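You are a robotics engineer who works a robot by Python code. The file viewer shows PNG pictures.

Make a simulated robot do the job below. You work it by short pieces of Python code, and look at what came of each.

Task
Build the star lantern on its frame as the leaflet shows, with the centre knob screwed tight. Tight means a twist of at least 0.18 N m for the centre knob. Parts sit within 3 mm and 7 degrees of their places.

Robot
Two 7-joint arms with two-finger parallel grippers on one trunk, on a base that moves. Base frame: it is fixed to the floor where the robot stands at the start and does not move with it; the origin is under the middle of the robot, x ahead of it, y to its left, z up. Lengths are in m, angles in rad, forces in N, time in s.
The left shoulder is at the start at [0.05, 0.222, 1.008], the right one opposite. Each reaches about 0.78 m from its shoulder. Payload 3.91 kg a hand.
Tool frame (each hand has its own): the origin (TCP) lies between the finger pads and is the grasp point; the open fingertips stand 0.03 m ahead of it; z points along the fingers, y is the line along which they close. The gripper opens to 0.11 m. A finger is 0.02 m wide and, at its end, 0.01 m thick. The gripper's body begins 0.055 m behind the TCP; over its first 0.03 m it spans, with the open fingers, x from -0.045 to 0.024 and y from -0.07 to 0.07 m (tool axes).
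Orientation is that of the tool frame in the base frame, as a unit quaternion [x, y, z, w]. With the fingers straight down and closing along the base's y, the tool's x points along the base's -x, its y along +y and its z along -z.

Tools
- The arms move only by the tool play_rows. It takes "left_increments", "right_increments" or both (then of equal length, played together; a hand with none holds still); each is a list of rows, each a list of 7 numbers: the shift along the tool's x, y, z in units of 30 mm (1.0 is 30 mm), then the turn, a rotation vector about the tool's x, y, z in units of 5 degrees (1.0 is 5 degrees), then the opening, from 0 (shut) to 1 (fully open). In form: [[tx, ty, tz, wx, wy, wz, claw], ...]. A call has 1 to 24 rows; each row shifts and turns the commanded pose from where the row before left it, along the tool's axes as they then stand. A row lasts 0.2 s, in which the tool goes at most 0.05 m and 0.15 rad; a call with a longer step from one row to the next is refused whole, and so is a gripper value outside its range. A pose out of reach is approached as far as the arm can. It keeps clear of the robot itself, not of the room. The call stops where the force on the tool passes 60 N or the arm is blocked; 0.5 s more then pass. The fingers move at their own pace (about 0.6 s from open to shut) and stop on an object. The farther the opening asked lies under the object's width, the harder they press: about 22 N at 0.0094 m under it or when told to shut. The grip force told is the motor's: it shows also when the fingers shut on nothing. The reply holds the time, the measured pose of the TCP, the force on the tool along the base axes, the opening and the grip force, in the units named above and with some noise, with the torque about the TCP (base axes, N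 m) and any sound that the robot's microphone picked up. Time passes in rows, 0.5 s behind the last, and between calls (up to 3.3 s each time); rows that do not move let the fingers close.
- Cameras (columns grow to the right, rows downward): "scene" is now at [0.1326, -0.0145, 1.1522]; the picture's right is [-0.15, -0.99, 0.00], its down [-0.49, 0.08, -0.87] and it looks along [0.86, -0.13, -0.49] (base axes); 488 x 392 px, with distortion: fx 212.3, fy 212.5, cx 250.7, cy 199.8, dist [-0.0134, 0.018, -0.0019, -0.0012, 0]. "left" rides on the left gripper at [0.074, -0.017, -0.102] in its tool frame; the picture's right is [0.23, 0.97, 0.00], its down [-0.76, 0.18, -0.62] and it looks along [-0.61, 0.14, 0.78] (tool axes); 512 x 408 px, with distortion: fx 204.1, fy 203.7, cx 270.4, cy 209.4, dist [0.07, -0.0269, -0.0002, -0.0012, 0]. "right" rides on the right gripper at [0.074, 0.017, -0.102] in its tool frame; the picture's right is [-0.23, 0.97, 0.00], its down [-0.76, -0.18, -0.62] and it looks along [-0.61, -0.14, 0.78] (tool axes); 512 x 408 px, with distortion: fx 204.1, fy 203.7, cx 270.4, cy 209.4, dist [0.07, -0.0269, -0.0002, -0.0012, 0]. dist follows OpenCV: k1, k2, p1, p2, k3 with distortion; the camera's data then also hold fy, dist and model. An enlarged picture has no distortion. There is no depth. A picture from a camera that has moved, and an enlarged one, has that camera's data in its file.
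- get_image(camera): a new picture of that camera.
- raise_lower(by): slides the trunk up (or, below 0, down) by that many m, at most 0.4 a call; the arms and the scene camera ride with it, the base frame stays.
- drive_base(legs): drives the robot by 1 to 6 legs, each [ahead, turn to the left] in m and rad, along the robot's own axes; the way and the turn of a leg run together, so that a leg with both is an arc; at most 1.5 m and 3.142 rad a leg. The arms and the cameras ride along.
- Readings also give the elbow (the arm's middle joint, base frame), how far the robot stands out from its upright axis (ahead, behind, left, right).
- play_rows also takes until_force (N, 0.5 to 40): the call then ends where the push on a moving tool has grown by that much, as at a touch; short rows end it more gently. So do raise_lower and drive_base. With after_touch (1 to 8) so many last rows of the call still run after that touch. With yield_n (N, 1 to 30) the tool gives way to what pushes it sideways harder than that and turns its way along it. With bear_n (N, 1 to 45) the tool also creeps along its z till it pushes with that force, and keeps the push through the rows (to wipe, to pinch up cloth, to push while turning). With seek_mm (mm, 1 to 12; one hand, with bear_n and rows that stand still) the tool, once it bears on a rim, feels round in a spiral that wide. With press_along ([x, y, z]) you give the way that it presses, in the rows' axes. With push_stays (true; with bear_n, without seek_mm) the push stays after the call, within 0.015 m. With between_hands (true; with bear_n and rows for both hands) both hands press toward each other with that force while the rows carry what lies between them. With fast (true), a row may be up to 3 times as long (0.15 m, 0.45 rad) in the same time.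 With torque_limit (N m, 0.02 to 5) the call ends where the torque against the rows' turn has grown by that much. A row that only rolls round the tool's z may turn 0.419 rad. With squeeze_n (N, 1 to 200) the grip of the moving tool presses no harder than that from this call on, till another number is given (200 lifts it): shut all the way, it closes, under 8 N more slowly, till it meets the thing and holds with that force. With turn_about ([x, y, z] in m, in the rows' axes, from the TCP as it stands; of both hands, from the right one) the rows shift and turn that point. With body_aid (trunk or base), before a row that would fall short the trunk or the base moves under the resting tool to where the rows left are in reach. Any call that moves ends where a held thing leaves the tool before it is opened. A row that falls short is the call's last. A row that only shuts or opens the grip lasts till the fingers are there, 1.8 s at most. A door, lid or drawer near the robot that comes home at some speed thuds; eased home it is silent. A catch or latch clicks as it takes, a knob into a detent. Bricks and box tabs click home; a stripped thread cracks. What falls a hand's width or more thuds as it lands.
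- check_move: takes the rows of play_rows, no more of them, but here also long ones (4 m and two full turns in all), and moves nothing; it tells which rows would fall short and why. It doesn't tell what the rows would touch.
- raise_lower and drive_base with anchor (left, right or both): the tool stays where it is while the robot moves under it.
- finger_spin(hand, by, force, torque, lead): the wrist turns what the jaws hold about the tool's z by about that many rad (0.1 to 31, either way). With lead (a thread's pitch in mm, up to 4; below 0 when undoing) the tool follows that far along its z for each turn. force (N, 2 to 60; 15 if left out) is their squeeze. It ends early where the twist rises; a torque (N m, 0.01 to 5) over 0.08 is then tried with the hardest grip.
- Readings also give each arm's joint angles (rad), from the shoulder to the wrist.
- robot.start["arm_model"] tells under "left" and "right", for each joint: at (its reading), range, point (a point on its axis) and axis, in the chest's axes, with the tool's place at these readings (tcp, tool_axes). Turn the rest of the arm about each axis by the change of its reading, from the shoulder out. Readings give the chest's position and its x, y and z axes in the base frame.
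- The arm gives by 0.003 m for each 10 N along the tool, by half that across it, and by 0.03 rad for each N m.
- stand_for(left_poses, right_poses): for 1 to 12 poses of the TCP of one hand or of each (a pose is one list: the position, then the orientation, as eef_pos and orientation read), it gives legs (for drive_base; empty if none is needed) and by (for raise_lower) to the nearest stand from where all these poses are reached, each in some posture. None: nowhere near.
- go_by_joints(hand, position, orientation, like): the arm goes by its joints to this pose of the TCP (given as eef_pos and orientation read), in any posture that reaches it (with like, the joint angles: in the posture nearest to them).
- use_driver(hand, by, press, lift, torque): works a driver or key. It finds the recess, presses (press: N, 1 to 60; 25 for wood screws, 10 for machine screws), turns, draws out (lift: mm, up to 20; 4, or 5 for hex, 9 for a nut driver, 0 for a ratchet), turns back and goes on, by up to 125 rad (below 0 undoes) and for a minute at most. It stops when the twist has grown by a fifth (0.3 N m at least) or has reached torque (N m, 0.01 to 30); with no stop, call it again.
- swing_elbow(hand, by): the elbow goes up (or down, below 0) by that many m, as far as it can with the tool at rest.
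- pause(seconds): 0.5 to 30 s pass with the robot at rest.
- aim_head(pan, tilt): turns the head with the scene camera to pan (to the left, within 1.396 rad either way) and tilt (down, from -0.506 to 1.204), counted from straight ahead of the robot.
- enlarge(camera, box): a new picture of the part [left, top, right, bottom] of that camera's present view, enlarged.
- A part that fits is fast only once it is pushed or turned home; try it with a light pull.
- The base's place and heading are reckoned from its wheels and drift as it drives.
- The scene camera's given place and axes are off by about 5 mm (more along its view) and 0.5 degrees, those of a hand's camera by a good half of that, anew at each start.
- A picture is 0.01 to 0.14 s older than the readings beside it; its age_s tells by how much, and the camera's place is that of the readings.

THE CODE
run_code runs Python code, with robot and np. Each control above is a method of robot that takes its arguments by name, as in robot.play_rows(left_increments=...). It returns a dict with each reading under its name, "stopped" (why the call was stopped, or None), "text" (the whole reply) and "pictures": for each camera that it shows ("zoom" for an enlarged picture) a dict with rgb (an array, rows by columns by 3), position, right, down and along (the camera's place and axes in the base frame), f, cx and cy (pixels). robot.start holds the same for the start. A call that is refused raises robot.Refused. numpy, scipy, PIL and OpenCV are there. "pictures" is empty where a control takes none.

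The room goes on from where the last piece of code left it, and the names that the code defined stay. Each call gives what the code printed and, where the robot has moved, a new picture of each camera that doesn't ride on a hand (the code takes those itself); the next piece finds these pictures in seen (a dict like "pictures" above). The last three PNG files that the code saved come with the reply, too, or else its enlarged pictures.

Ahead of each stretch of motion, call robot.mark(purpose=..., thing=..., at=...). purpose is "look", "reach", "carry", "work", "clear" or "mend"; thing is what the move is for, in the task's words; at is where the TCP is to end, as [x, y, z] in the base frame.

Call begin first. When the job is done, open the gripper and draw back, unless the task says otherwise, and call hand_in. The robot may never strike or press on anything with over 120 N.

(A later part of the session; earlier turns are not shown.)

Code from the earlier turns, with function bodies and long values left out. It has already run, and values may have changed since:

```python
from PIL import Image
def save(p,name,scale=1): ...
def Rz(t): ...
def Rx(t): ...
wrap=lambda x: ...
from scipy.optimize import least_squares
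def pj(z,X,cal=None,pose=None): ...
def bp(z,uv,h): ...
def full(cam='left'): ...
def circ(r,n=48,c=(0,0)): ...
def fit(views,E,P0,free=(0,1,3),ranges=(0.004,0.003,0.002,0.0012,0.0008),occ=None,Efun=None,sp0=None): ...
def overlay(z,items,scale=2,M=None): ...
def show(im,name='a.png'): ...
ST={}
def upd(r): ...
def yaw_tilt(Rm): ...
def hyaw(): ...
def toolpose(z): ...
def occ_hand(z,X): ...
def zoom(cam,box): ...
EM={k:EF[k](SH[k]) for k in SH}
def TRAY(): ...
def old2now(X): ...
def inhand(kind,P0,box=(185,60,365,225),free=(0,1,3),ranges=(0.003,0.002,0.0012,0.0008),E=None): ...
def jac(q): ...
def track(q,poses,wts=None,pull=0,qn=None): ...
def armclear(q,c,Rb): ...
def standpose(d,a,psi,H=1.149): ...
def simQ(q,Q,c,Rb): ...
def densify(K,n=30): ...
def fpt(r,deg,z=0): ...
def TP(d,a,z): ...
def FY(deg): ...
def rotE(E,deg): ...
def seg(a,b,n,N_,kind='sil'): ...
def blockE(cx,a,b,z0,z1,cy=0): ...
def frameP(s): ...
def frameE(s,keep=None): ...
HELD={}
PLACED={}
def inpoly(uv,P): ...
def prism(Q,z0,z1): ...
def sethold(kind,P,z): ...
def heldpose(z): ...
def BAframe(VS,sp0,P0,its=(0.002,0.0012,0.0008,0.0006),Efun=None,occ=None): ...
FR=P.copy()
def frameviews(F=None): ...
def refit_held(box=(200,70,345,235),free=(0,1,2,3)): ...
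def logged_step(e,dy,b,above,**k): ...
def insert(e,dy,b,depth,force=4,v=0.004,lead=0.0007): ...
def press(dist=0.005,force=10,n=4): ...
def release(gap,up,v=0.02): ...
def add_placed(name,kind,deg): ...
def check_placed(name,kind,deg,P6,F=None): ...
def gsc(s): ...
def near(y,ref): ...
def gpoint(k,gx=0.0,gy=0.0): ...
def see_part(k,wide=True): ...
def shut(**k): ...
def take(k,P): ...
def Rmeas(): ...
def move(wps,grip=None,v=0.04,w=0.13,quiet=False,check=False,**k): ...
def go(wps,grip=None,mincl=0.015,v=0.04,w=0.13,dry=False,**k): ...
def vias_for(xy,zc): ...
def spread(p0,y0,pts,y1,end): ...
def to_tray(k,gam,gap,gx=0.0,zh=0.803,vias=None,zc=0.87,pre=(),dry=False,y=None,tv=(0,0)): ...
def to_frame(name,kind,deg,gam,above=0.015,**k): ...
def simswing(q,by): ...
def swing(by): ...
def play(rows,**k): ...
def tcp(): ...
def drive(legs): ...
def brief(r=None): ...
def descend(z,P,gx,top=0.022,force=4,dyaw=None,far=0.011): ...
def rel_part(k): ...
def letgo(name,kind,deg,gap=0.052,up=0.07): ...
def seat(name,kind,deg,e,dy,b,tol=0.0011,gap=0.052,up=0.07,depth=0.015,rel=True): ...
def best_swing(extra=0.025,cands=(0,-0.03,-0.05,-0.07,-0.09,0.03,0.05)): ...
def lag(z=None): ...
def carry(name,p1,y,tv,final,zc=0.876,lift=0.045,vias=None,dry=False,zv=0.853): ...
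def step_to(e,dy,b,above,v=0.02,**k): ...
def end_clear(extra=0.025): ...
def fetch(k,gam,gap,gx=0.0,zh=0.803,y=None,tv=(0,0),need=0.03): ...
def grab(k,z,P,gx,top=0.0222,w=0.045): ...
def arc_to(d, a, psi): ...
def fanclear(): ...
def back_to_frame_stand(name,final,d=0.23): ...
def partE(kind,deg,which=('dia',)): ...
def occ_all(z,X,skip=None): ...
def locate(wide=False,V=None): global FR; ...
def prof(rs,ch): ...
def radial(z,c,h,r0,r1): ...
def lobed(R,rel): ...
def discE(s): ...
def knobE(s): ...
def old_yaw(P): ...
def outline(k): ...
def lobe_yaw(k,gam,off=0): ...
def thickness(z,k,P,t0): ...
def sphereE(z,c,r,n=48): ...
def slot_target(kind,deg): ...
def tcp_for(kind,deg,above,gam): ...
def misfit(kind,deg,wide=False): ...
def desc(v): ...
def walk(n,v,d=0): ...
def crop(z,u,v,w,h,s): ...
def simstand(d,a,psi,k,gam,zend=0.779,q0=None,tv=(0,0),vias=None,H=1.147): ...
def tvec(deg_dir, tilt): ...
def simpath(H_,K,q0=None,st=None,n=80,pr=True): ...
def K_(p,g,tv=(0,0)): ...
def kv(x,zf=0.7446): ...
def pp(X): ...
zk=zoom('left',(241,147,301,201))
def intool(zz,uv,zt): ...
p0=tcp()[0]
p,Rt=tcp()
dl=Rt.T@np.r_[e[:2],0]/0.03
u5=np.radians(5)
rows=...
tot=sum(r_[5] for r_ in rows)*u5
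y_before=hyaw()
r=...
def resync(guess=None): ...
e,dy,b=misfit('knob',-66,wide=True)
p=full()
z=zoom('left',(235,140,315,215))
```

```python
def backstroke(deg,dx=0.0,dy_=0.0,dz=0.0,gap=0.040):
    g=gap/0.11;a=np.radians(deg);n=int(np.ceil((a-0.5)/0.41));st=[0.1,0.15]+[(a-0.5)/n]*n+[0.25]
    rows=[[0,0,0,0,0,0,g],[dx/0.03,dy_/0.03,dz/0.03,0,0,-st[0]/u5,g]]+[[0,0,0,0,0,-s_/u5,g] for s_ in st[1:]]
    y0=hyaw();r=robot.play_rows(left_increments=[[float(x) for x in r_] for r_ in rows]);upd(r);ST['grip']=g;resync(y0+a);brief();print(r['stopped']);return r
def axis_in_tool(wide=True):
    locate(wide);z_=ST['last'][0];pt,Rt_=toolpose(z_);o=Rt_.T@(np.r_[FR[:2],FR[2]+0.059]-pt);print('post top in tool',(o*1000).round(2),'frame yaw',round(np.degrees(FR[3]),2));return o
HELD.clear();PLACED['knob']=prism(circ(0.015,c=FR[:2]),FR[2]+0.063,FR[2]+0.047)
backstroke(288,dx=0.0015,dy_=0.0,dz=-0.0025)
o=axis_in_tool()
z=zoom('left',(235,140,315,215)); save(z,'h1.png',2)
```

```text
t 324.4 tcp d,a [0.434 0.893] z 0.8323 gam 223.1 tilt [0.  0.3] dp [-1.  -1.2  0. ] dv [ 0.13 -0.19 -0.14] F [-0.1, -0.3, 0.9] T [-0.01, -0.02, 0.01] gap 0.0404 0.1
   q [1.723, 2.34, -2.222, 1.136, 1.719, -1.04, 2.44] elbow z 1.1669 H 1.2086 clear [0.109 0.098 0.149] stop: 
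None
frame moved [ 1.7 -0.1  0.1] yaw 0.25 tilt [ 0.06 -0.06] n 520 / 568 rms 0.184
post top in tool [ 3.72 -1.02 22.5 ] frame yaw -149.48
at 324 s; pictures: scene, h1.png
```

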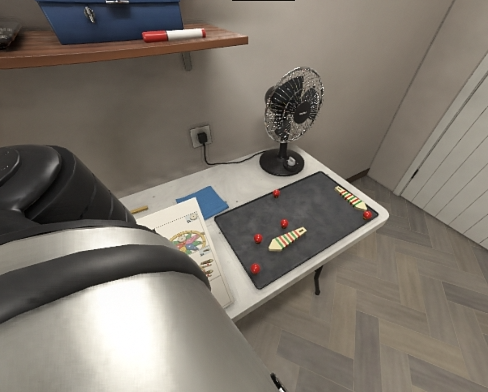

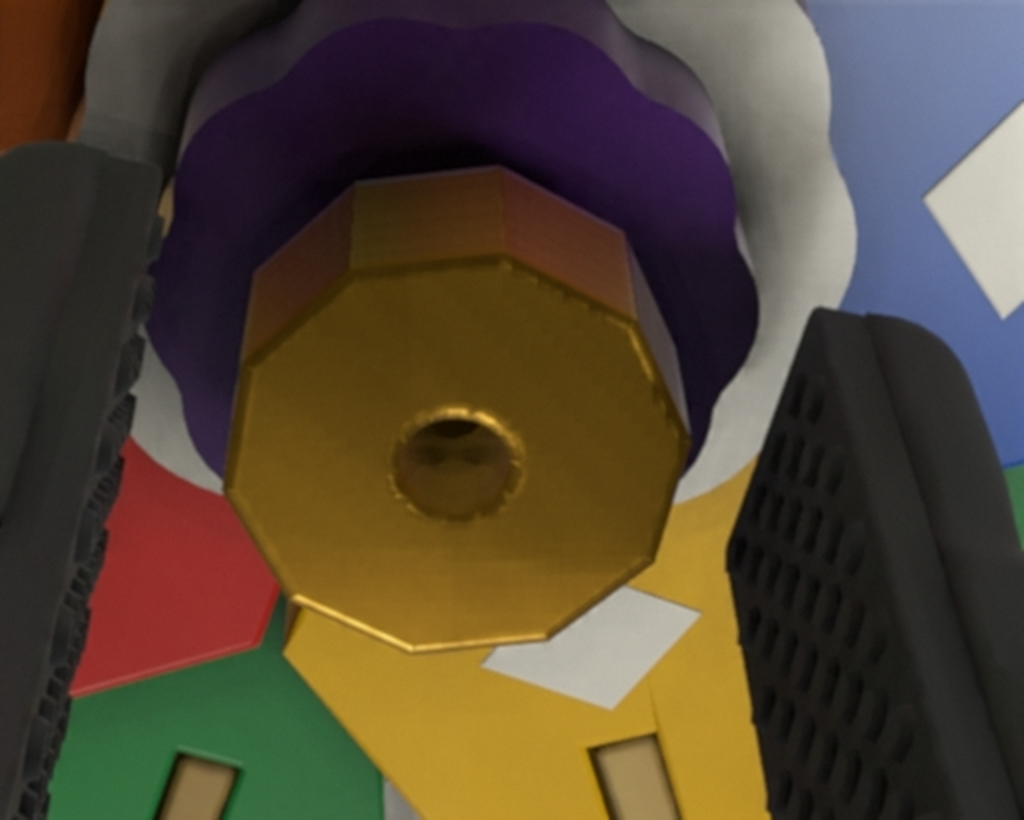

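```python
def axis_in_tool(wide=True):
    locate(wide);z_=full();pt,Rt_=toolpose(z_);o=Rt_.T@(np.r_[FR[:2],FR[2]+0.059]-pt);print('post top in tool',(o*1000).round(2),'frame yaw',round(np.degrees(FR[3]),2));return o
o=axis_in_tool()
z=zoom('left',(235,140,315,215))
for zt_ in(0.016,0.017,0.018,0.019): print(intool(z,(457/2-.25,463/2-.25),zt_))
```

```text
frame moved [ 0. -0.  0.] yaw 0.00 tilt [ 0.06 -0.06] n 521 / 569 rms 0.183
post top in tool [-0.41 -0.65 23.13] frame yaw -149.48
[ 0.3114 -0.2549 15.998 ]
[-0.2721 -0.1187 17.0001]
[-0.8556  0.0176 18.0023]
[-1.4392  0.1539 19.0044]
at 324 s; pictures: 1245_zoom.png, 1246_zoom.png, 1248_zoom.png
```

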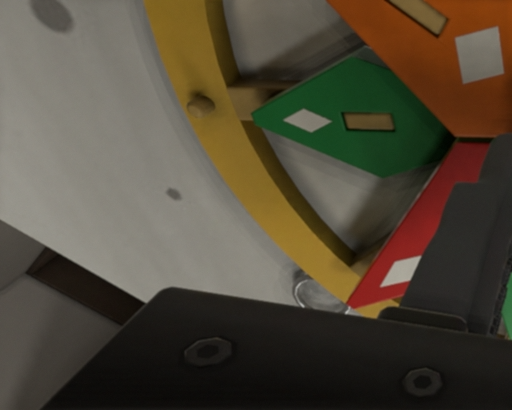

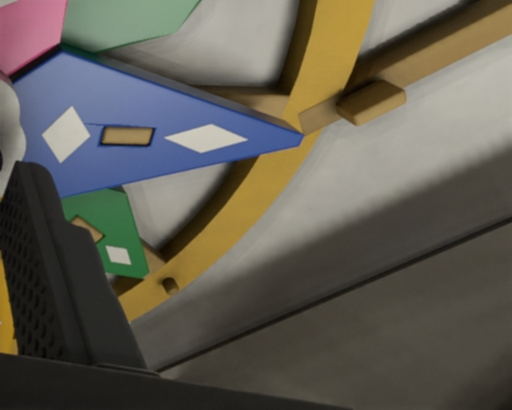

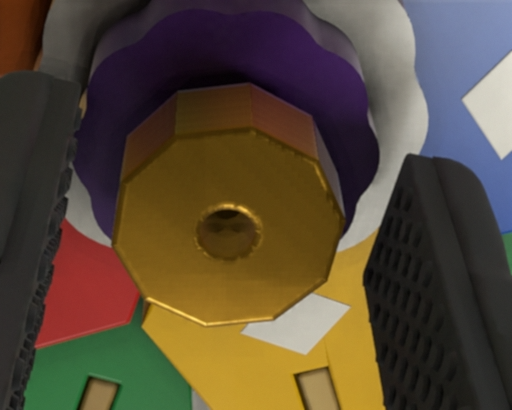

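```python
def fwdstroke(deg,bear=5,tl=0.12,pre=None,rate=0.3,about=None):
    a=np.radians(deg);n=int(np.ceil((a-0.6)/rate));st=[0.1,0.2]+[(a-0.6)/n]*n+[0.2,0.1]
    if pre is not None:
        g=ST['grip'];r=robot.play_rows(left_increments=[[float(pre[0]/0.03),float(pre[1]/0.03),float(pre[2]/0.03),0,0,0,g],[0,0,0,0,0,0,g],[0,0,0,0,0,0,0.0]]);upd(r);rows=[]
    else: rows=[[0,0,0,0,0,0,0.0]]
    ST['grip']=0.0;y0=hyaw();z0=ST['left_eef_pos'][2]
    rows+=[[0,0,0,0,0,float(s_/u5),0.0] for s_ in st]
    k={} if about is None else dict(turn_about=about)
    r=robot.play_rows(left_increments=rows,bear_n=bear,torque_limit=tl,**k);upd(r)
    resync(y0-(a if not r['stopped'] else a/2));brief();print('turned',round(np.degrees(y0-hyaw()),1),'dz',round((ST['left_eef_pos'][2]-z0)*1000,1),r['stopped']);return r
r=fwdstroke(288,pre=(-0.0005,-0.0004,-0.003))
o=axis_in_tool()
z=zoom('left',(235,140,315,215)); save(z,'h1.png',2)
```

```text
t 329.7 tcp d,a [0.434 0.892] z 0.8347 gam -65.4 tilt [ 0.2 -0.2] dp [-1.  -1.2  0. ] dv [ 0.13 -0.19 -0.14] F [2.2, -0.8, 5.5] T [0.02, 0.0, 0.04] gap 0.0277 22.2
   q [1.799, 2.382, -2.161, 1.145, 1.588, -1.115, -2.569] elbow z 1.1531 H 1.2086 clear [0.094 0.085 0.167] stop: 
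turned 288.2 dz -0.3 None
frame moved [-1.9  0.1  0.5] yaw -0.55 tilt [0.12 0.03] n 567 / 604 rms 0.128
post top in tool [-0.3  -0.12 24.75] frame yaw -150.03
at 330 s; pictures: scene, h1.png
```

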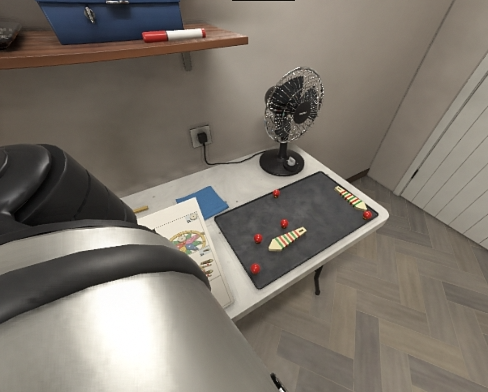

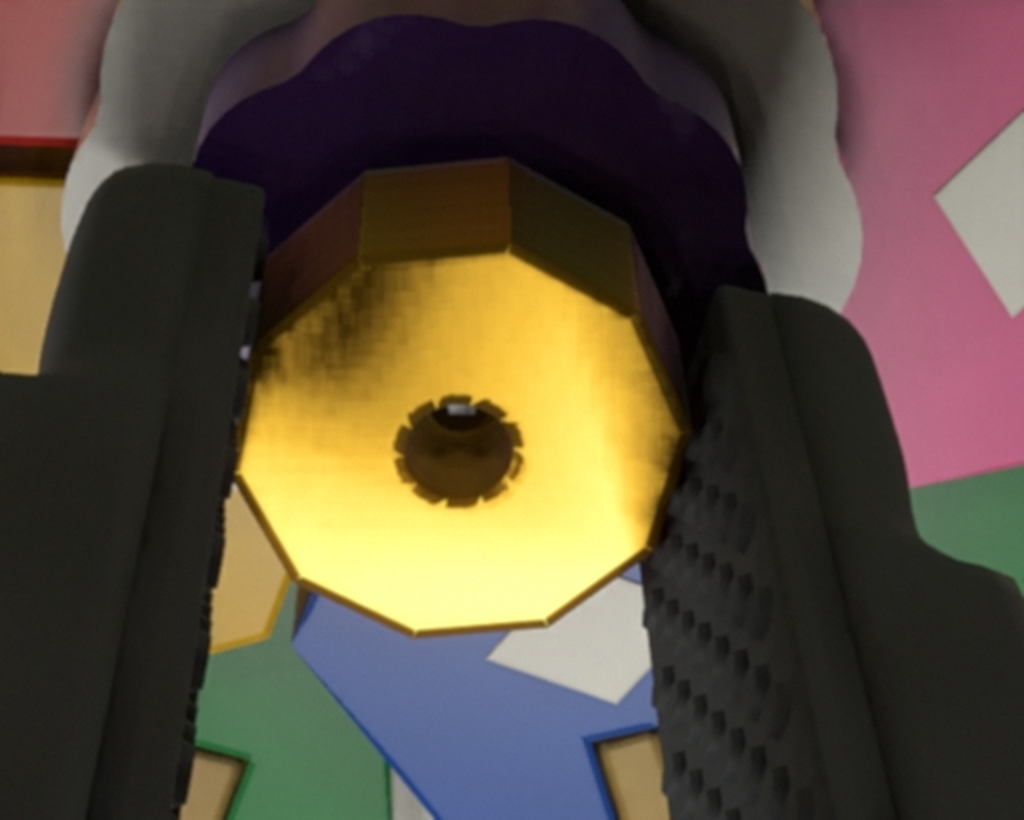

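```python
SL=[]
def cycle(bear,last_bear,deg=288,tl=0.10):
    global o
    backstroke(288,dx=np.clip(o[0],-.001,.001)*0.7,dy_=np.clip(o[1],-.001,.001)*0.7,dz=-0.0003*last_bear)
    y0=FR[3];r=fwdstroke(deg,bear=bear,tl=tl);o=axis_in_tool(False);SL.append((ST['left_eef_pos'][2],o[2],FR[3],ST['left_torque'][2]))
    return r['stopped'] or abs(FR[3]-y0)>0.03
lb=5
for i in range(3):
    s_=cycle(7,lb);lb=7
    if s_: break
z=zoom('left',(235,140,315,215)); save(z,'h1.png',2)
```

```text
t 333.5 tcp d,a [0.433 0.892] z 0.835 gam 223.2 tilt [0.1 0.4] dp [-1.  -1.2  0. ] dv [ 0.13 -0.19 -0.14] F [0.0, -0.1, 0.1] T [0.02, -0.01, 0.0] gap 0.0398 0.0
   q [1.754, 2.367, -2.189, 1.148, 1.658, -1.077, 2.452] elbow z 1.1612 H 1.2086 clear [0.103 0.092 0.148] stop: 
None
t 338.6 tcp d,a [0.432 0.893] z 0.833 gam -65.0 tilt [0.3 0.1] dp [-1.  -1.2  0. ] dv [ 0.13 -0.19 -0.14] F [-0.1, 0.6, 6.1] T [0.01, 0.05, 0.03] gap 0.0263 22.5
   q [1.812, 2.384, -2.161, 1.141, 1.583, -1.124, -2.576] elbow z 1.149 H 1.2086 clear [0.091 0.083 0.166] stop: 
turned 288.2 dz -2.0 None
frame moved [-1.8  1.1  0. ] yaw 0.24 tilt [-0.04 -0.19] n 538 / 604 rms 0.143
post top in tool [-0.26  0.05 23.35] frame yaw -149.79
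t 342.4 tcp d,a [0.432 0.892] z 0.8328 gam 223.0 tilt [-0.   0.4] dp [-1.  -1.2  0. ] dv [ 0.13 -0.19 -0.14] F [0.0, 0.3, 0.1] T [-0.01, -0.04, 0.01] gap 0.0403 0.2
   q [1.785, 2.379, -2.175, 1.147, 1.621, -1.098, 2.452] elbow z 1.1551 H 1.2086 clear [0.096 0.087 0.147] stop: 
None
t 347.6 tcp d,a [0.432 0.891] z 0.832 gam -65.0 tilt [0.3 0. ] dp [-1.  -1.2  0. ] dv [ 0.13 -0.19 -0.14] F [1.1, -0.4, 6.3] T [0.03, -0.15, -0.01] gap 0.028 21.5
   q [1.817, 2.386, -2.162, 1.14, 1.576, -1.124, -2.569] elbow z 1.1472 H 1.2086 clear [0.09  0.082 0.166] stop: 
turned 288.0 dz -0.8 None
frame moved [ 0.7  0.8 -0.6] yaw -0.01 tilt [ 0.08 -0.19] n 563 / 597 rms 0.155
post top in tool [-0.59 -0.13 22.19] frame yaw -149.8
t 351.4 tcp d,a [0.432 0.89 ] z 0.8335 gam 223.0 tilt [0.3 0.1] dp [-1.  -1.2  0. ] dv [ 0.13 -0.19 -0.14] F [-0.7, 0.5, -0.1] T [0.0, -0.02, 0.01] gap 0.0399 0.1
   q [1.799, 2.384, -2.166, 1.152, 1.59, -1.11, 2.463] elbow z 1.1518 H 1.2086 clear [0.094 0.084 0.148] stop: 
None
t 356.6 tcp d,a [0.432 0.891] z 0.8311 gam -64.9 tilt [0.4 0. ] dp [-1.  -1.2  0. ] dv [ 0.13 -0.19 -0.14] F [2.3, -0.6, 6.3] T [-0.03, 0.01, 0.02] gap 0.0266 22.1
   q [1.82, 2.388, -2.162, 1.143, 1.571, -1.121, -2.566] elbow z 1.1461 H 1.2086 clear [0.09  0.081 0.165] stop: 
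turned 287.8 dz -2.4 None
frame moved [-0.1 -0.9 -0.1] yaw -0.01 tilt [0.07 0.05] n 573 / 599 rms 0.133
post top in tool [-0.95 -0.05 21.42] frame yaw -149.81
at 357 s; pictures: scene, h1.png
```

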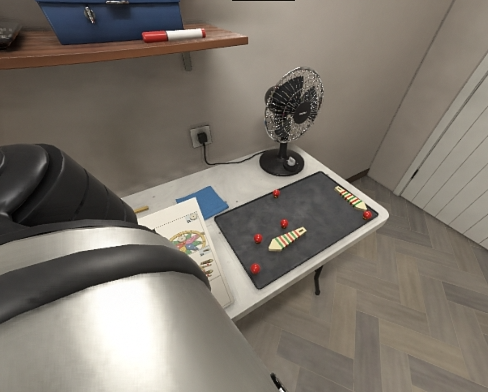

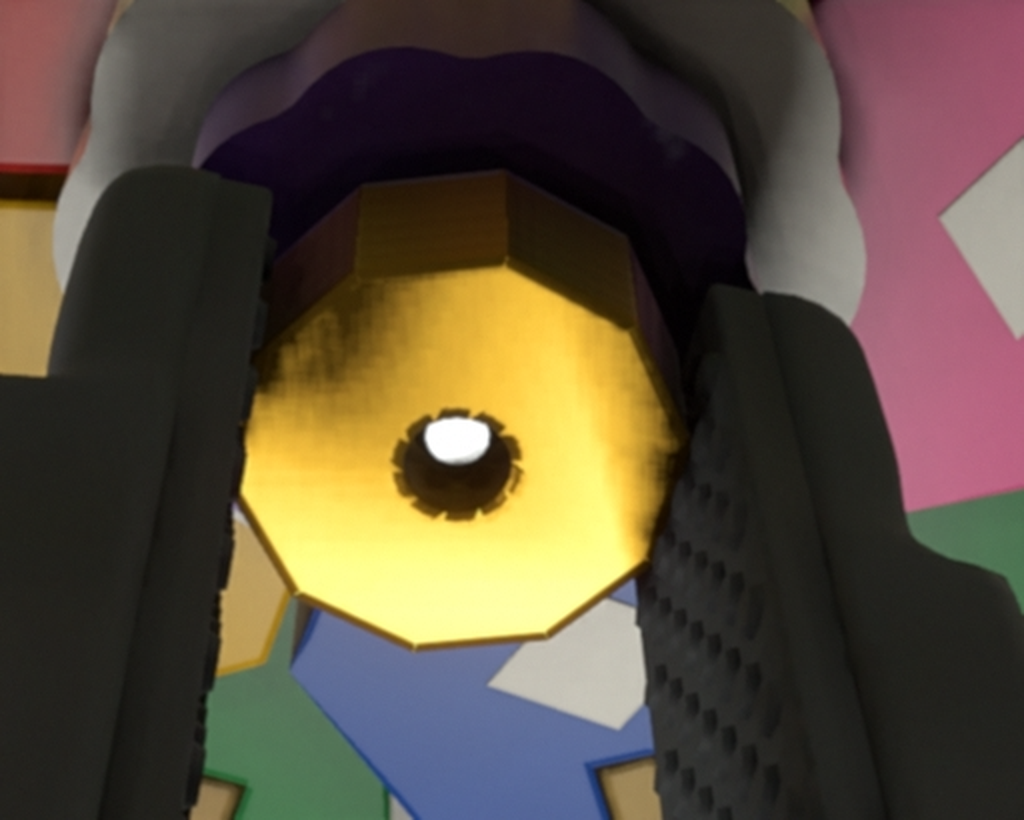

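```python
s_=cycle(10,7+5)
z=zoom('left',(235,140,315,215)); save(z,'h1.png',2)
```

```text
t 360.5 tcp d,a [0.431 0.89 ] z 0.8327 gam 222.8 tilt [0.3 0.2] dp [-1.  -1.2  0. ] dv [ 0.13 -0.19 -0.14] F [0.8, -0.2, 0.3] T [-0.02, -0.02, 0.0] gap 0.0398 0.1
   q [1.803, 2.386, -2.162, 1.152, 1.59, -1.117, 2.456] elbow z 1.1522 H 1.2086 clear [0.093 0.084 0.147] stop: 
None
t 363.5 tcp d,a [0.431 0.891] z 0.8313 gam 129.1 tilt [0.1 0.3] dp [-1.  -1.2  0. ] dv [ 0.13 -0.19 -0.14] F [-0.4, -0.5, 1.8] T [-0.02, 0.0, -0.09] gap 0.0259 22.1
   q [1.812, 2.391, -2.162, 1.15, 1.583, -1.117, 0.819] elbow z 1.1472 H 1.2085 clear [0.091 0.081 0.156] stop: stopped in row 8 (left hand): the torque grew by the amount asked; the comm
turned 93.7 dz -1.4 stopped in row 8 (left hand): the torque grew by the amount asked; the commanded pose is now the measured one
frame moved [ 0.9 -2.3 -0.1] yaw 0.34 tilt [-0.12 -0.13] n 637 / 661 rms 0.156
post top in tool [ 0.03 -0.13 21.58] frame yaw -149.47
at 364 s; pictures: scene, h1.png
```

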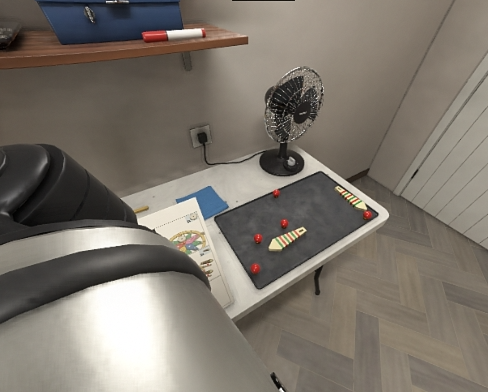

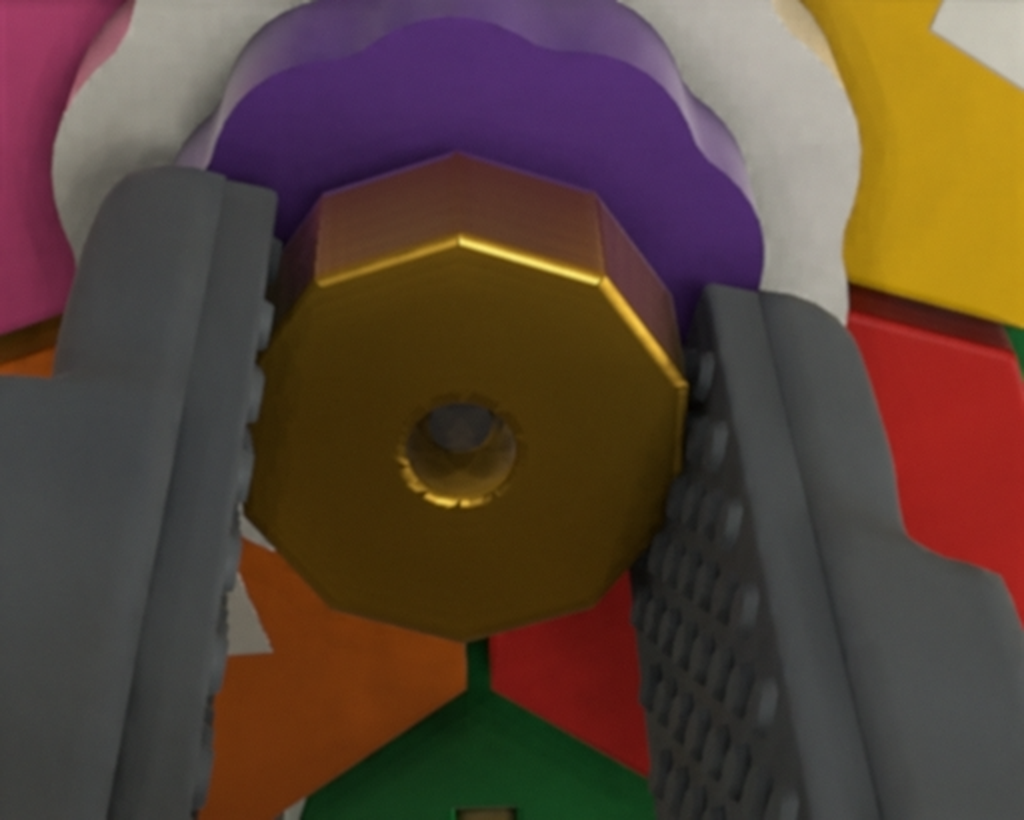

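```python
print(r['text'][:420])
ts=[]
for i in range(3):
    rr=robot.get_image(camera='left');ts.append(rr.get('left_torque'))
print(ts)
def fit_disc(kind,ztop,z_=None,y0=0.0):
    z_=z_ or zoom('left',(215,120,330,225));best=None
    for dy_ in(0,9,-9,18):
        P0=np.r_[FR[:2],FR[2]+ztop,FR[3]+np.radians(y0+dy_)]
        keep=PLACED.pop(kind,None);sv={k:PLACED.pop(k) for k in list(PLACED) if k not in('purple','knob')}
        try: P_,inf=fit([z_],EM[kind],P0,free=(0,1,3),ranges=(0.0015,0.001,0.0008),occ=occ_all)
        except Exception as ex: P_=None;print(ex)
        PLACED.update(sv)
        if keep is not None: PLACED[kind]=keep
        if P_ is not None:
            print(' ',kind,'off',((P_[:2]-FR[:2])*1000).round(2),'yaw %.1f'%np.degrees(wrap((P_[3]-FR[3])*10)/10),inf['n'],inf['tot'],inf['rms'])
            if best is None or inf['rms']/inf['n']<best[1]['rms']/best[1]['n']: best=(P_,inf)
    return best,z_
locate(False)
bw,z_=fit_disc('white',0.0362);bpu,_=fit_disc('purple',0.047,z_)
show(overlay(z_,[(EM['white'],bw[0]),(EM['purple'],bpu[0])],2),'a.png')
```

```text
clock: 329.7
left_eef_pos: [1.5063, -0.0281, 0.8347]
left_orientation: [0.954, -0.3, 0.001, -0.002]
left_ft_force: [2.2, -0.8, 5.5]
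left_torque: [0.02, 0.0, 0.04]
left_finger_gap: 0.0277
left_gripper_force: 22.2
left_joint angles: [1.799, 2.382, -2.161, 1.145, 1.588, -1.115, -2.569]
left_elbow: [1.3881, 0.2016, 1.1531]
right_eef_pos: [0.618, 0.2358, 1.2192]
right_orientation: [0.927, 0.375, 0.0, 0.0]
right_ft_force: 
[None, None, None]
frame moved [ 0. -0. -0.] yaw 0.00 tilt [-0.12 -0.13] n 637 / 660 rms 0.158
  white off [1.31 0.47] yaw 5.1 19 27 0.385
  white off [1.36 0.26] yaw 3.1 20 27 0.312
  white off [1.42 0.37] yaw 5.0 18 25 0.262
  white off [ 1.78 -1.5 ] yaw -12.7 17 25 0.436
Traceback (most recent call last):
  File "code138", line 21, in <module>
    bw,z_=fit_disc('white',0.0362);bpu,_=fit_disc('purple',0.047,z_)
                                         ~~~~~~~~^^^^^^^^^^^^^^^^^^^
  File "code138", line 17, in fit_disc
    print(' ',kind,'off',((P_[:2]-FR[:2])*1000).round(2),'yaw %.1f'%np.degrees(wrap((P_[3]-FR[3])*10)/10),inf['n'],inf['tot'],inf['rms'])
                                                                                                                   ~~~^^^^^^^
KeyError: 'tot'
at 364 s; pictures: 1301_zoom.png, 1302_zoom.png, 1303_zoom.png
```

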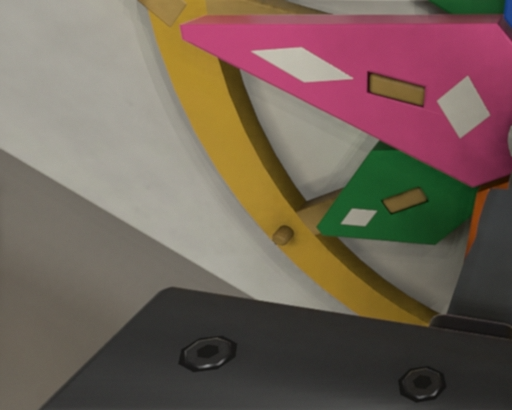

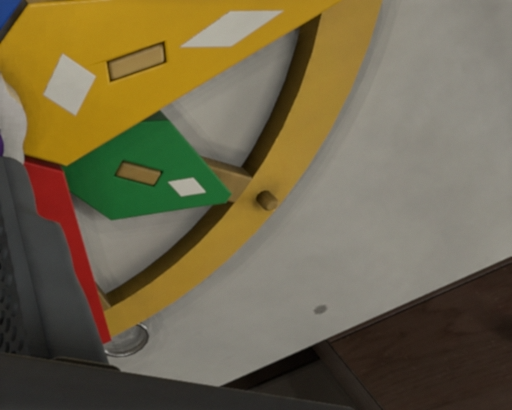

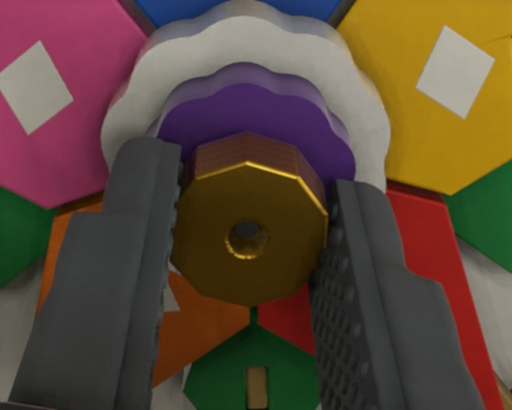

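```python
print(PLACED.keys())
z=zoom('left',(228,125,316,205))
def draw(z,pts,cols,sc=2,name='a.png'):
    from PIL import ImageDraw
    im=Image.fromarray(z['rgb'].astype('uint8')).resize((z['rgb'].shape[1]*sc,z['rgb'].shape[0]*sc),Image.BICUBIC);d_=ImageDraw.Draw(im)
    for X_,c_ in zip(pts,cols):
        uv=pj(z,X_);uv=uv[0] if isinstance(uv,tuple) else uv
        for u_,v_ in (uv+0.5)*sc: d_.ellipse((u_-1.5,v_-1.5,u_+1.5,v_+1.5),fill=c_)
    im.save(name)
def mpts(kind,P): return EM[kind][:,:3]@Rz(P[3]).T+P[:3]
draw(z,[mpts('white',np.r_[FR[:2],FR[2]+0.0362,FR[3]]),mpts('purple',np.r_[FR[:2],FR[2]+0.047,FR[3]]),np.c_[circ(0.00195,16)+FR[:2],np.full(16,FR[2]+0.059)]],['red','cyan','lime'])
```

```text
dict_keys(['knob', 'green144', 'green216', 'green288', 'green0', 'petal108', 'petal36', 'petal324', 'petal252', 'green72', 'post', 'petal180', 'white', 'purple'])
at 364 s; pictures: a.png
```

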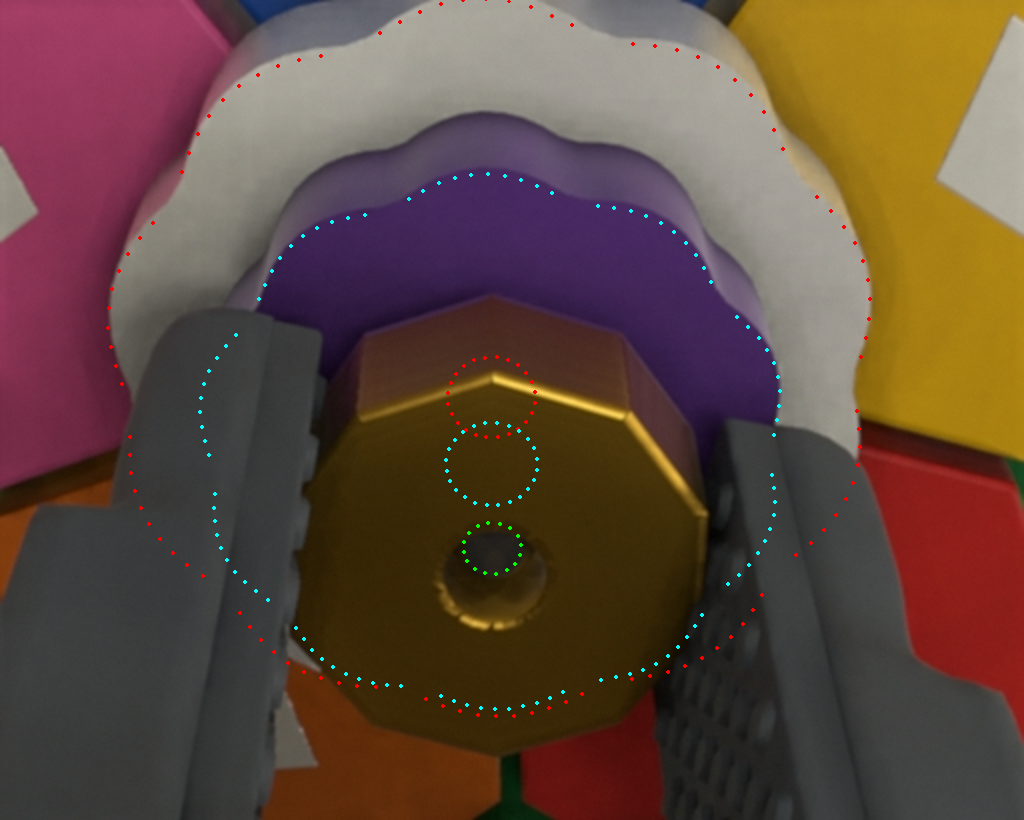

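```python
top=np.array([(358,416),(494,372),(631,411),(709,513),(623,724),(501,758),(374,723)])/2-0.5;ti=np.array([-1,0,1,2,4,5,6])
bot=np.array([(363,334),(493,295),(622,331)])/2-0.5;bi=np.array([-1,0,1])
def kv2(x):
    f=lambda i,zz:np.c_[FR[0]+x[4]+x[1]*np.cos(x[0]-i*np.pi/5),FR[1]+x[5]+x[1]*np.sin(x[0]-i*np.pi/5),np.full(len(i),FR[2]+zz)]
    return f(ti,x[2]),f(bi,x[3])
v0=np.ravel(bp(z,top[1],FR[2]+0.062))
for w_ in(1e5,3e3):
    sol=least_squares(lambda x:np.r_[(pp(kv2(x)[0])-top).ravel(),(pp(kv2(x)[1])-bot).ravel(),w_*x[4:]],[np.arctan2(*(v0[:2]-FR[:2])[::-1]),0.0148,0.062,0.049,0,0],x_scale=[.01,1e-3,1e-3,1e-3,1e-3,1e-3])
    print((sol.x*[57.3,1000,1000,1000,1000,1000]).round(2),np.sqrt((sol.fun**2).mean()),'knob yaw in frame',np.degrees(wrap((sol.x[0]-FR[3])*10)/10).round(1),'vs hand',np.degrees(wrap((sol.x[0]-hyaw())*10)/10).round(1))
```

```text
[172.81  14.55  62.73  50.99   0.     0.01] 1.393175717016241 knob yaw in frame -1.7 vs hand 13.5
[173.16  14.51  62.74  50.92   0.03   0.26] 0.6325572101259999 knob yaw in frame -1.4 vs hand 13.9
at 364 s; pictures: none, as the robot has not moved
```

```python
print([k for k in ST if 'sound' in k or 'hear' in k or k=='text'], [l for l in ST.get('text','').split('\n') if 'sound' in l or 'hear' in l or 'crack' in l or 'click' in l])
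g=0.036/0.11;y0=hyaw()
rows=[[0,0,0,0,0,0,g],[0,0,0,0,0,-6.8/5,g],[0,0,0,0,0,-6.9/5,g],[0,0,0,0,0,0,g],[0,0,0,0,0,0,0.0]]
r=upd(robot.play_rows(left_increments=rows));resync(y0+0.24);brief();ST['grip']=0.0
def knob_yaw(show_=True):
    locate(False);z=zoom('left',(228,125,316,205));best=None
    for dy_ in(-12,-6,0,6,12,18):
        P_,inf=fit([z],EK,np.r_[FR[:2],FR[2]+0.0629,FR[3]+np.radians(dy_)],free=(0,1,3),ranges=(0.001,0.0008,0.0006),occ=occ_hand)
        if 'tot' in inf and (best is None or inf['rms']/inf['n']<best[1]['rms']/best[1]['n']): best=(P_,inf)
    P_,inf=best;print('knob yaw in frame %.1f vs hand %.1f'%(np.degrees(wrap((P_[3]-FR[3])*10)/10),np.degrees(wrap((P_[3]-hyaw())*10)/10)),inf['n'],inf['rms'],'frame %.2f'%np.degrees(FR[3]))
    if show_: draw(z,[EK[:,:3]@Rz(P_[3]).T+P_[:3]],['cyan'])
    return P_
EK=knobE(np.array([14.3,3.5]))
knob_yaw()
```

```text
['text'] []
t 365.3 tcp d,a [0.432 0.891] z 0.8303 gam 142.8 tilt [0.  0.2] dp [-1.  -1.2  0. ] dv [ 0.13 -0.19 -0.14] F [-0.2, -0.1, 0.9] T [-0.02, -0.03, 0.0] gap 0.0277 22.4
   q [1.813, 2.391, -2.166, 1.148, 1.583, -1.114, 1.061] elbow z 1.1498 H 1.2086 clear [0.09  0.081 0.157] stop: 
frame moved [-0.6  1.7  0.4] yaw -0.10 tilt [-0.02 -0.16] n 580 / 606 rms 0.143
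knob yaw in frame -1.7 vs hand -0.6 40 0.088 frame -149.57
at 365 s; pictures: scene, a.png
```

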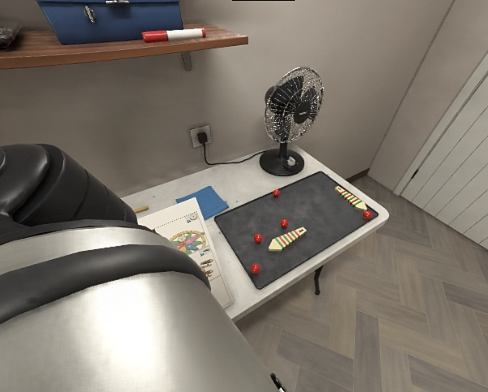

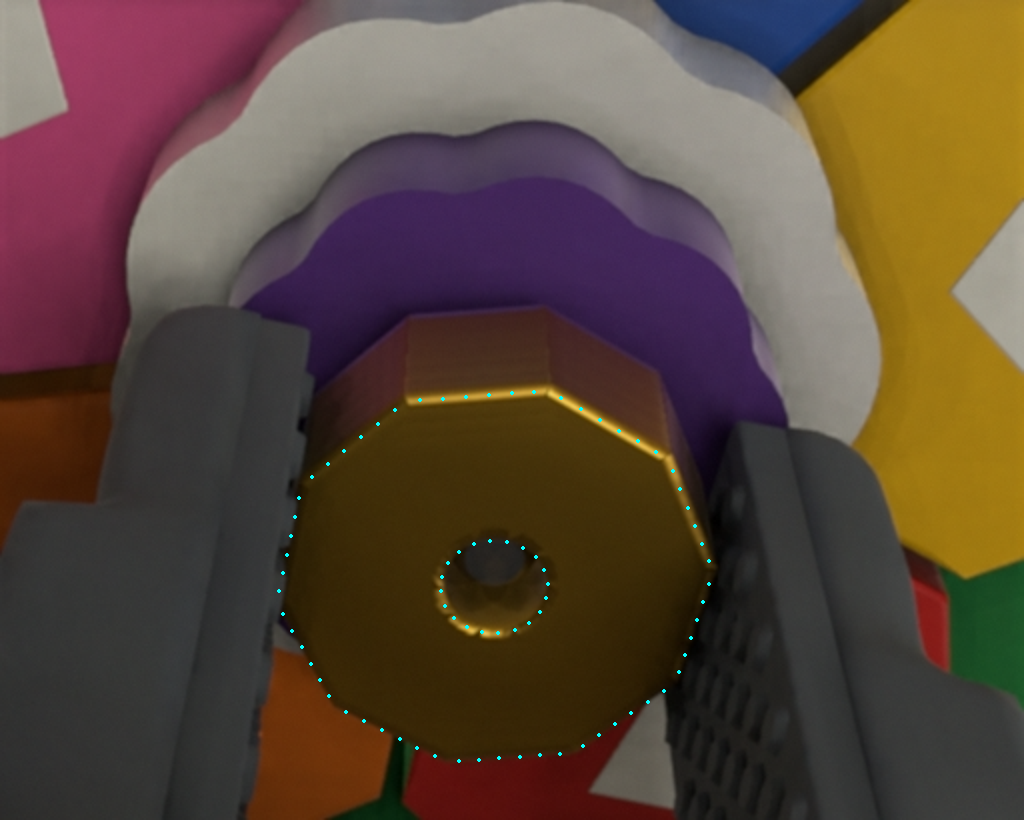

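```python
y0=hyaw()
rows=[[0,0,0,0,0,0,0.0]]*3+[[0,0,0,0,0,1.3/5,0.0]]*20
r=upd(robot.play_rows(left_increments=rows,bear_n=8,torque_limit=0.23));resync();brief();print('turned',np.degrees(y0-hyaw()),r['stopped'])
print(r['text'][:330]);print([l for l in r['text'].split('\n')[14:]])
knob_yaw()
```

```text
t 371.8 tcp d,a [0.432 0.89 ] z 0.8292 gam 117.4 tilt [0.  0.1] dp [-1.  -1.2  0. ] dv [ 0.13 -0.19 -0.14] F [-0.2, 0.8, 9.3] T [0.02, 0.0, 0.2] gap 0.0262 22.3
   q [1.824, 2.388, -2.173, 1.14, 1.578, -1.112, 0.618] elbow z 1.144 H 1.2095 clear [0.09  0.08  0.146] stop: 
turned 25.506197527874463 None
clock: 371.8
left_eef_pos: [1.5038, -0.0271, 0.8292]
left_orientation: [0.277, 0.961, 0.0, -0.001]
left_ft_force: [-0.2, 0.8, 9.3]
left_torque: [0.02, 0.0, 0.2]
left_finger_gap: 0.0262
left_gripper_force: 22.3
left_joint angles: [1.824, 2.388, -2.173, 1.14, 1.578, -1.112, 0.618]
left_elbow: [1.3867, 0.2049, 1.144]
right_eef_pos:
['right_gripper_force: 0.2', 'right_joint angles: [1.813, 0.56, -1.19, 1.765, -1.241, 2.016, -1.822]', 'right_elbow: [0.5064, 0.4668, 1.2783]', "left joints allow a turn about the tool's z of: [3.491, -2.269]", 'trunk travel left (down, up): [-0.451, 0.032]', 'robot x, y, heading: [0.9776, 0.4159, -2.375]', 'stands out: [0.43, 0.293, 0.731, 0.434]', 'chest position: [0.9763, 0.4169, 1.2095]', 'chest axes: [[-0.7184, -0.6956, -0.0001], [0.6956, -0.7184, 0.0012], [-0.0009, 0.0008, 1.0]]', 'head pan, tilt: [0.85, 0.801]', 'stops so far: 2']
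frame moved [ 0.1 -1.8 -0.1] yaw -0.07 tilt [-0.16 -0.08] n 617 / 643 rms 0.151
knob yaw in frame -14.2 vs hand 12.3 39 0.074 frame -149.64
at 372 s; pictures: scene, a.png
```

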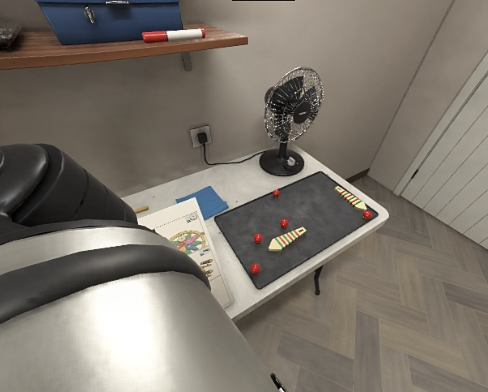

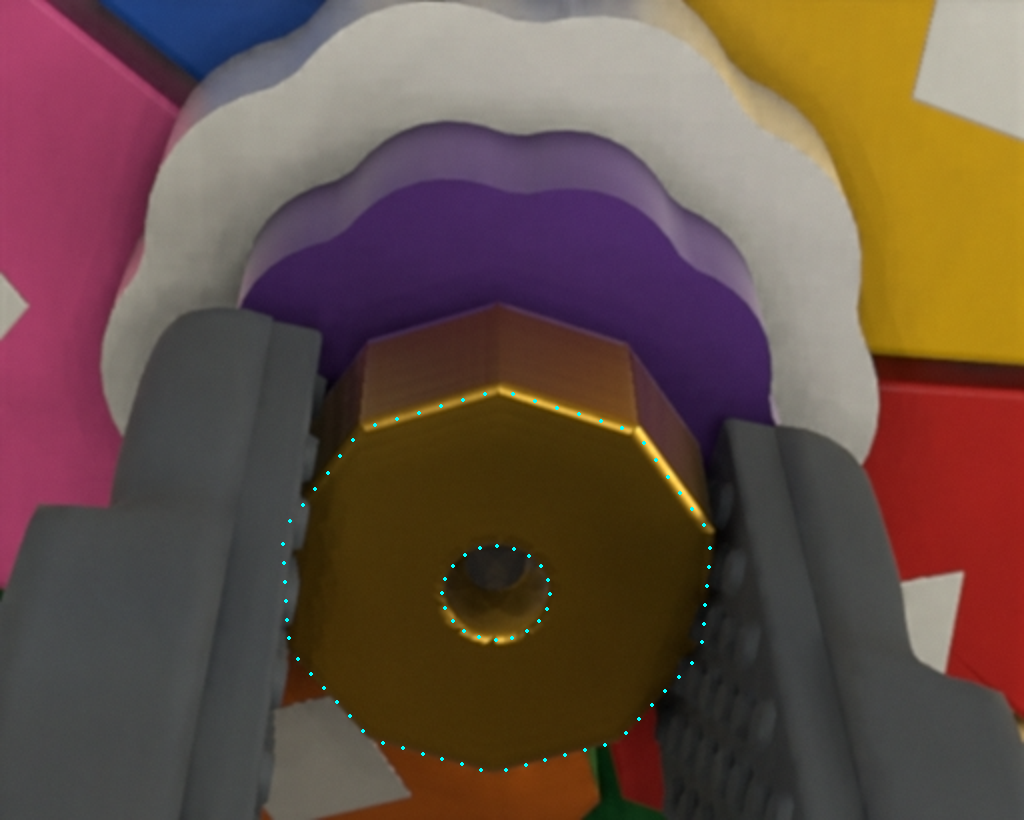

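```python
def tz(n=4):
    v=[]
    for i in range(n):
        r=upd(robot.pause(seconds=0.5));v.append((r['left_torque'][2],r['left_ft_force'][2]))
    v=np.array(v);print('Tz',v[:,0],'mean %.3f'%v[:,0].mean(),'Fz',v[:,1]);return v[:,0].mean()
tz(4);knob_yaw(False)
```

```text
Tz [0.11 0.12 0.09 0.05] mean 0.092 Fz [ 9.4  9.8  9.4 10.1]
frame moved [-0.2  0.6  0.1] yaw 0.07 tilt [-0.12 -0.08] n 619 / 642 rms 0.145
knob yaw in frame -14.8 vs hand 11.8 36 0.068 frame -149.57
at 374 s; pictures: scene, 1328_zoom.png, 1329_zoom.png, 1330_zoom.png
```

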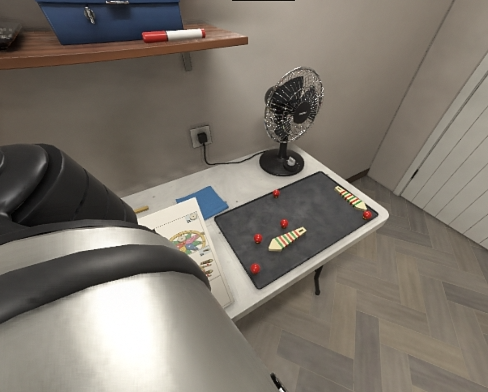

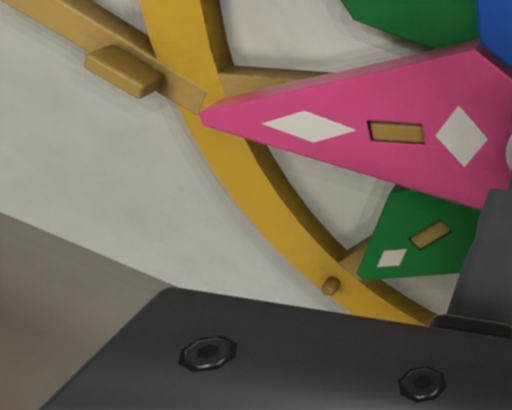

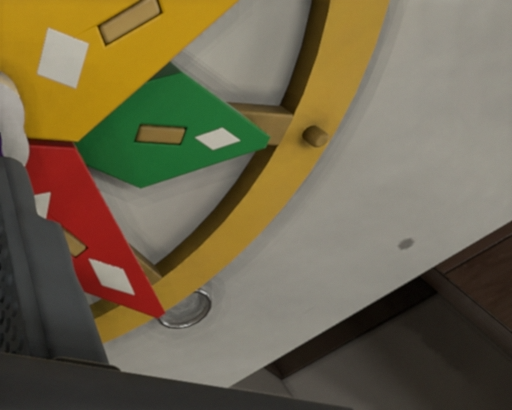

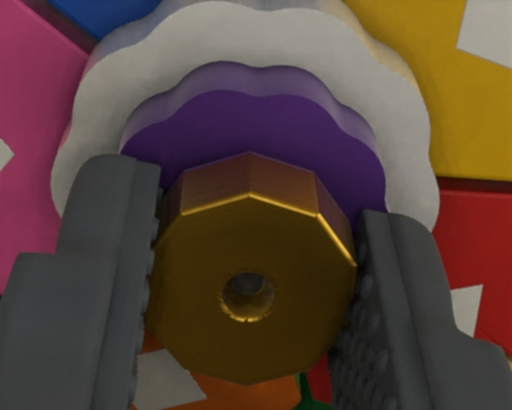

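```python
def regrip(deg,unload,up=0.0,gap=0.036):
    g=gap/0.11;y0=hyaw();n=max(2,int(np.ceil(deg/8)))
    rows=([[0,0,-unload/0.03,0,0,0,0.0]] if unload>0.001 else [])+[[0,0,-up/0.03,0,0,0,g]]+[[0,0,0,0,0,-deg/n/5,g]]*n+[[0,0,0,0,0,0,g],[0,0,0,0,0,0,0.0]]
    r=upd(robot.play_rows(left_increments=[[float(x) for x in r_] for r_ in rows]));resync(y0+np.radians(deg));ST['grip']=0.0;brief()
def tighten(deg,step,bear,tl):
    y0=hyaw();n=int(round(deg/step))
    rows=[[0,0,0,0,0,0,0.0]]*2+[[0,0,0,0,0,step/5,0.0]]*n
    r=upd(robot.play_rows(left_increments=rows,bear_n=bear,torque_limit=tl));resync();brief();print('turned',round(np.degrees(y0-hyaw()),1),r['stopped'])
    print([l for l in r['text'].split('\n') if not l.startswith(('left_','right_','clock','chest','head','robot x','trunk','stands','left joints'))])
    return r
regrip(12,0.0028,0.001)
Pk=knob_yaw(False)
r=tighten(36,3,3,0.24)
Pk=knob_yaw()
```

```text
t 375.6 tcp d,a [0.432 0.89 ] z 0.8297 gam 128.9 tilt [0.  0.1] dp [-1.  -1.2  0. ] dv [ 0.13 -0.19 -0.14] F [-0.1, -0.1, -1.1] T [0.05, -0.01, -0.02] gap 0.0275 21.8
   q [1.815, 2.395, -2.166, 1.154, 1.578, -1.11, 0.822] elbow z 1.1508 H 1.209 clear [0.09  0.08  0.154] stop: 
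frame moved [-0.6  1.4  0.2] yaw 0.04 tilt [-0.12 -0.05] n 633 / 655 rms 0.172
knob yaw in frame -14.9 vs hand 0.2 41 0.08 frame -149.53
t 379.3 tcp d,a [0.432 0.89 ] z 0.8293 gam 106.7 tilt [-0.1  0.4] dp [-1.  -1.2  0. ] dv [ 0.13 -0.19 -0.14] F [-0.1, -0.1, 0.2] T [0.05, 0.01, -0.01] gap 0.0263 22.3
   q [1.82, 2.393, -2.168, 1.145, 1.581, -1.114, 0.428] elbow z 1.1466 H 1.2089 clear [0.089 0.079 0.141] stop: stopped in row 10 (left hand): the torque grew by the amount asked; the com
turned 22.2 stopped in row 10 (left hand): the torque grew by the amount asked; the commanded pose is now the measured one
['stops so far: 2', 'stopped in row 10 (left hand): the torque grew by the amount asked; the commanded pose is now the measured one']
frame moved [-0.4 -0.   0.1] yaw 0.09 tilt [-0.15 -0.23] n 549 / 567 rms 0.119
knob yaw in frame 11.2 vs hand 12.6 38 0.088 frame -149.44
at 379 s; pictures: scene, a.png
```

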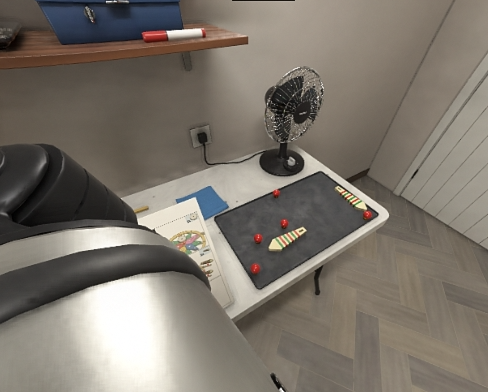

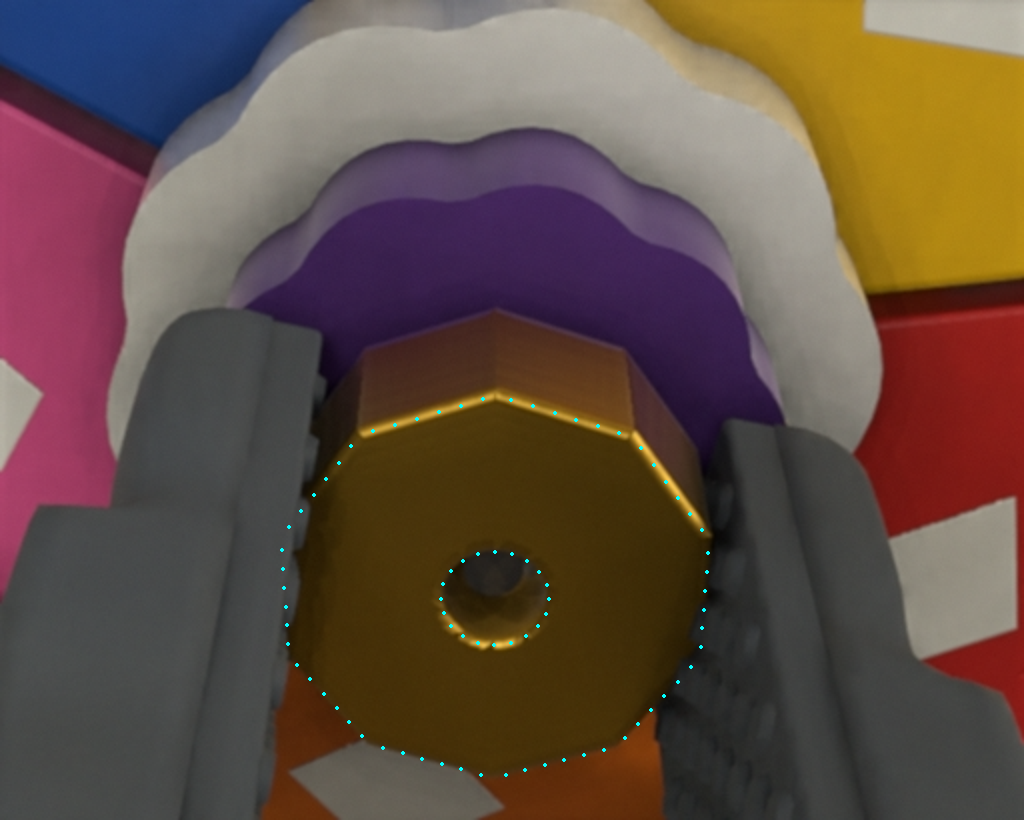

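```python
regrip(12.5,0.0,0.0)
Pk=knob_yaw(False)
r=tighten(30,3,3,0.28)
Pk=knob_yaw()
```

```text
t 380.8 tcp d,a [0.432 0.891] z 0.8299 gam 119.4 tilt [-0.1  0.5] dp [-1.  -1.2  0. ] dv [ 0.13 -0.19 -0.14] F [0.5, 0.1, -0.1] T [0.03, -0.01, 0.03] gap 0.0276 21.9
   q [1.819, 2.395, -2.166, 1.147, 1.583, -1.112, 0.651] elbow z 1.1466 H 1.209 clear [0.09  0.08  0.147] stop: 
frame moved [ 0.1 -0.8 -0.4] yaw 0.02 tilt [-0.15 -0.07] n 606 / 633 rms 0.154
knob yaw in frame 11.2 vs hand -0.2 40 0.067 frame -149.42
t 384.3 tcp d,a [0.432 0.891] z 0.8294 gam 97.8 tilt [-0.   0.3] dp [-1.  -1.2  0. ] dv [ 0.13 -0.19 -0.14] F [-0.3, -0.7, 0.3] T [0.01, 0.04, -0.14] gap 0.0263 21.9
   q [1.822, 2.393, -2.168, 1.145, 1.58, -1.114, 0.276] elbow z 1.1466 H 1.2089 clear [0.089 0.079 0.139] stop: stopped in row 10 (left hand): the torque grew by the amount asked; the com
turned 21.6 stopped in row 10 (left hand): the torque grew by the amount asked; the commanded pose is now the measured one
['stops so far: 2', 'stopped in row 10 (left hand): the torque grew by the amount asked; the commanded pose is now the measured one']
frame moved [0.5 0.1 0.6] yaw -0.52 tilt [-0.01  0.  ] n 554 / 596 rms 0.134
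knob yaw in frame 4.1 vs hand 13.8 37 0.131 frame -149.94
at 384 s; pictures: scene, a.png
```

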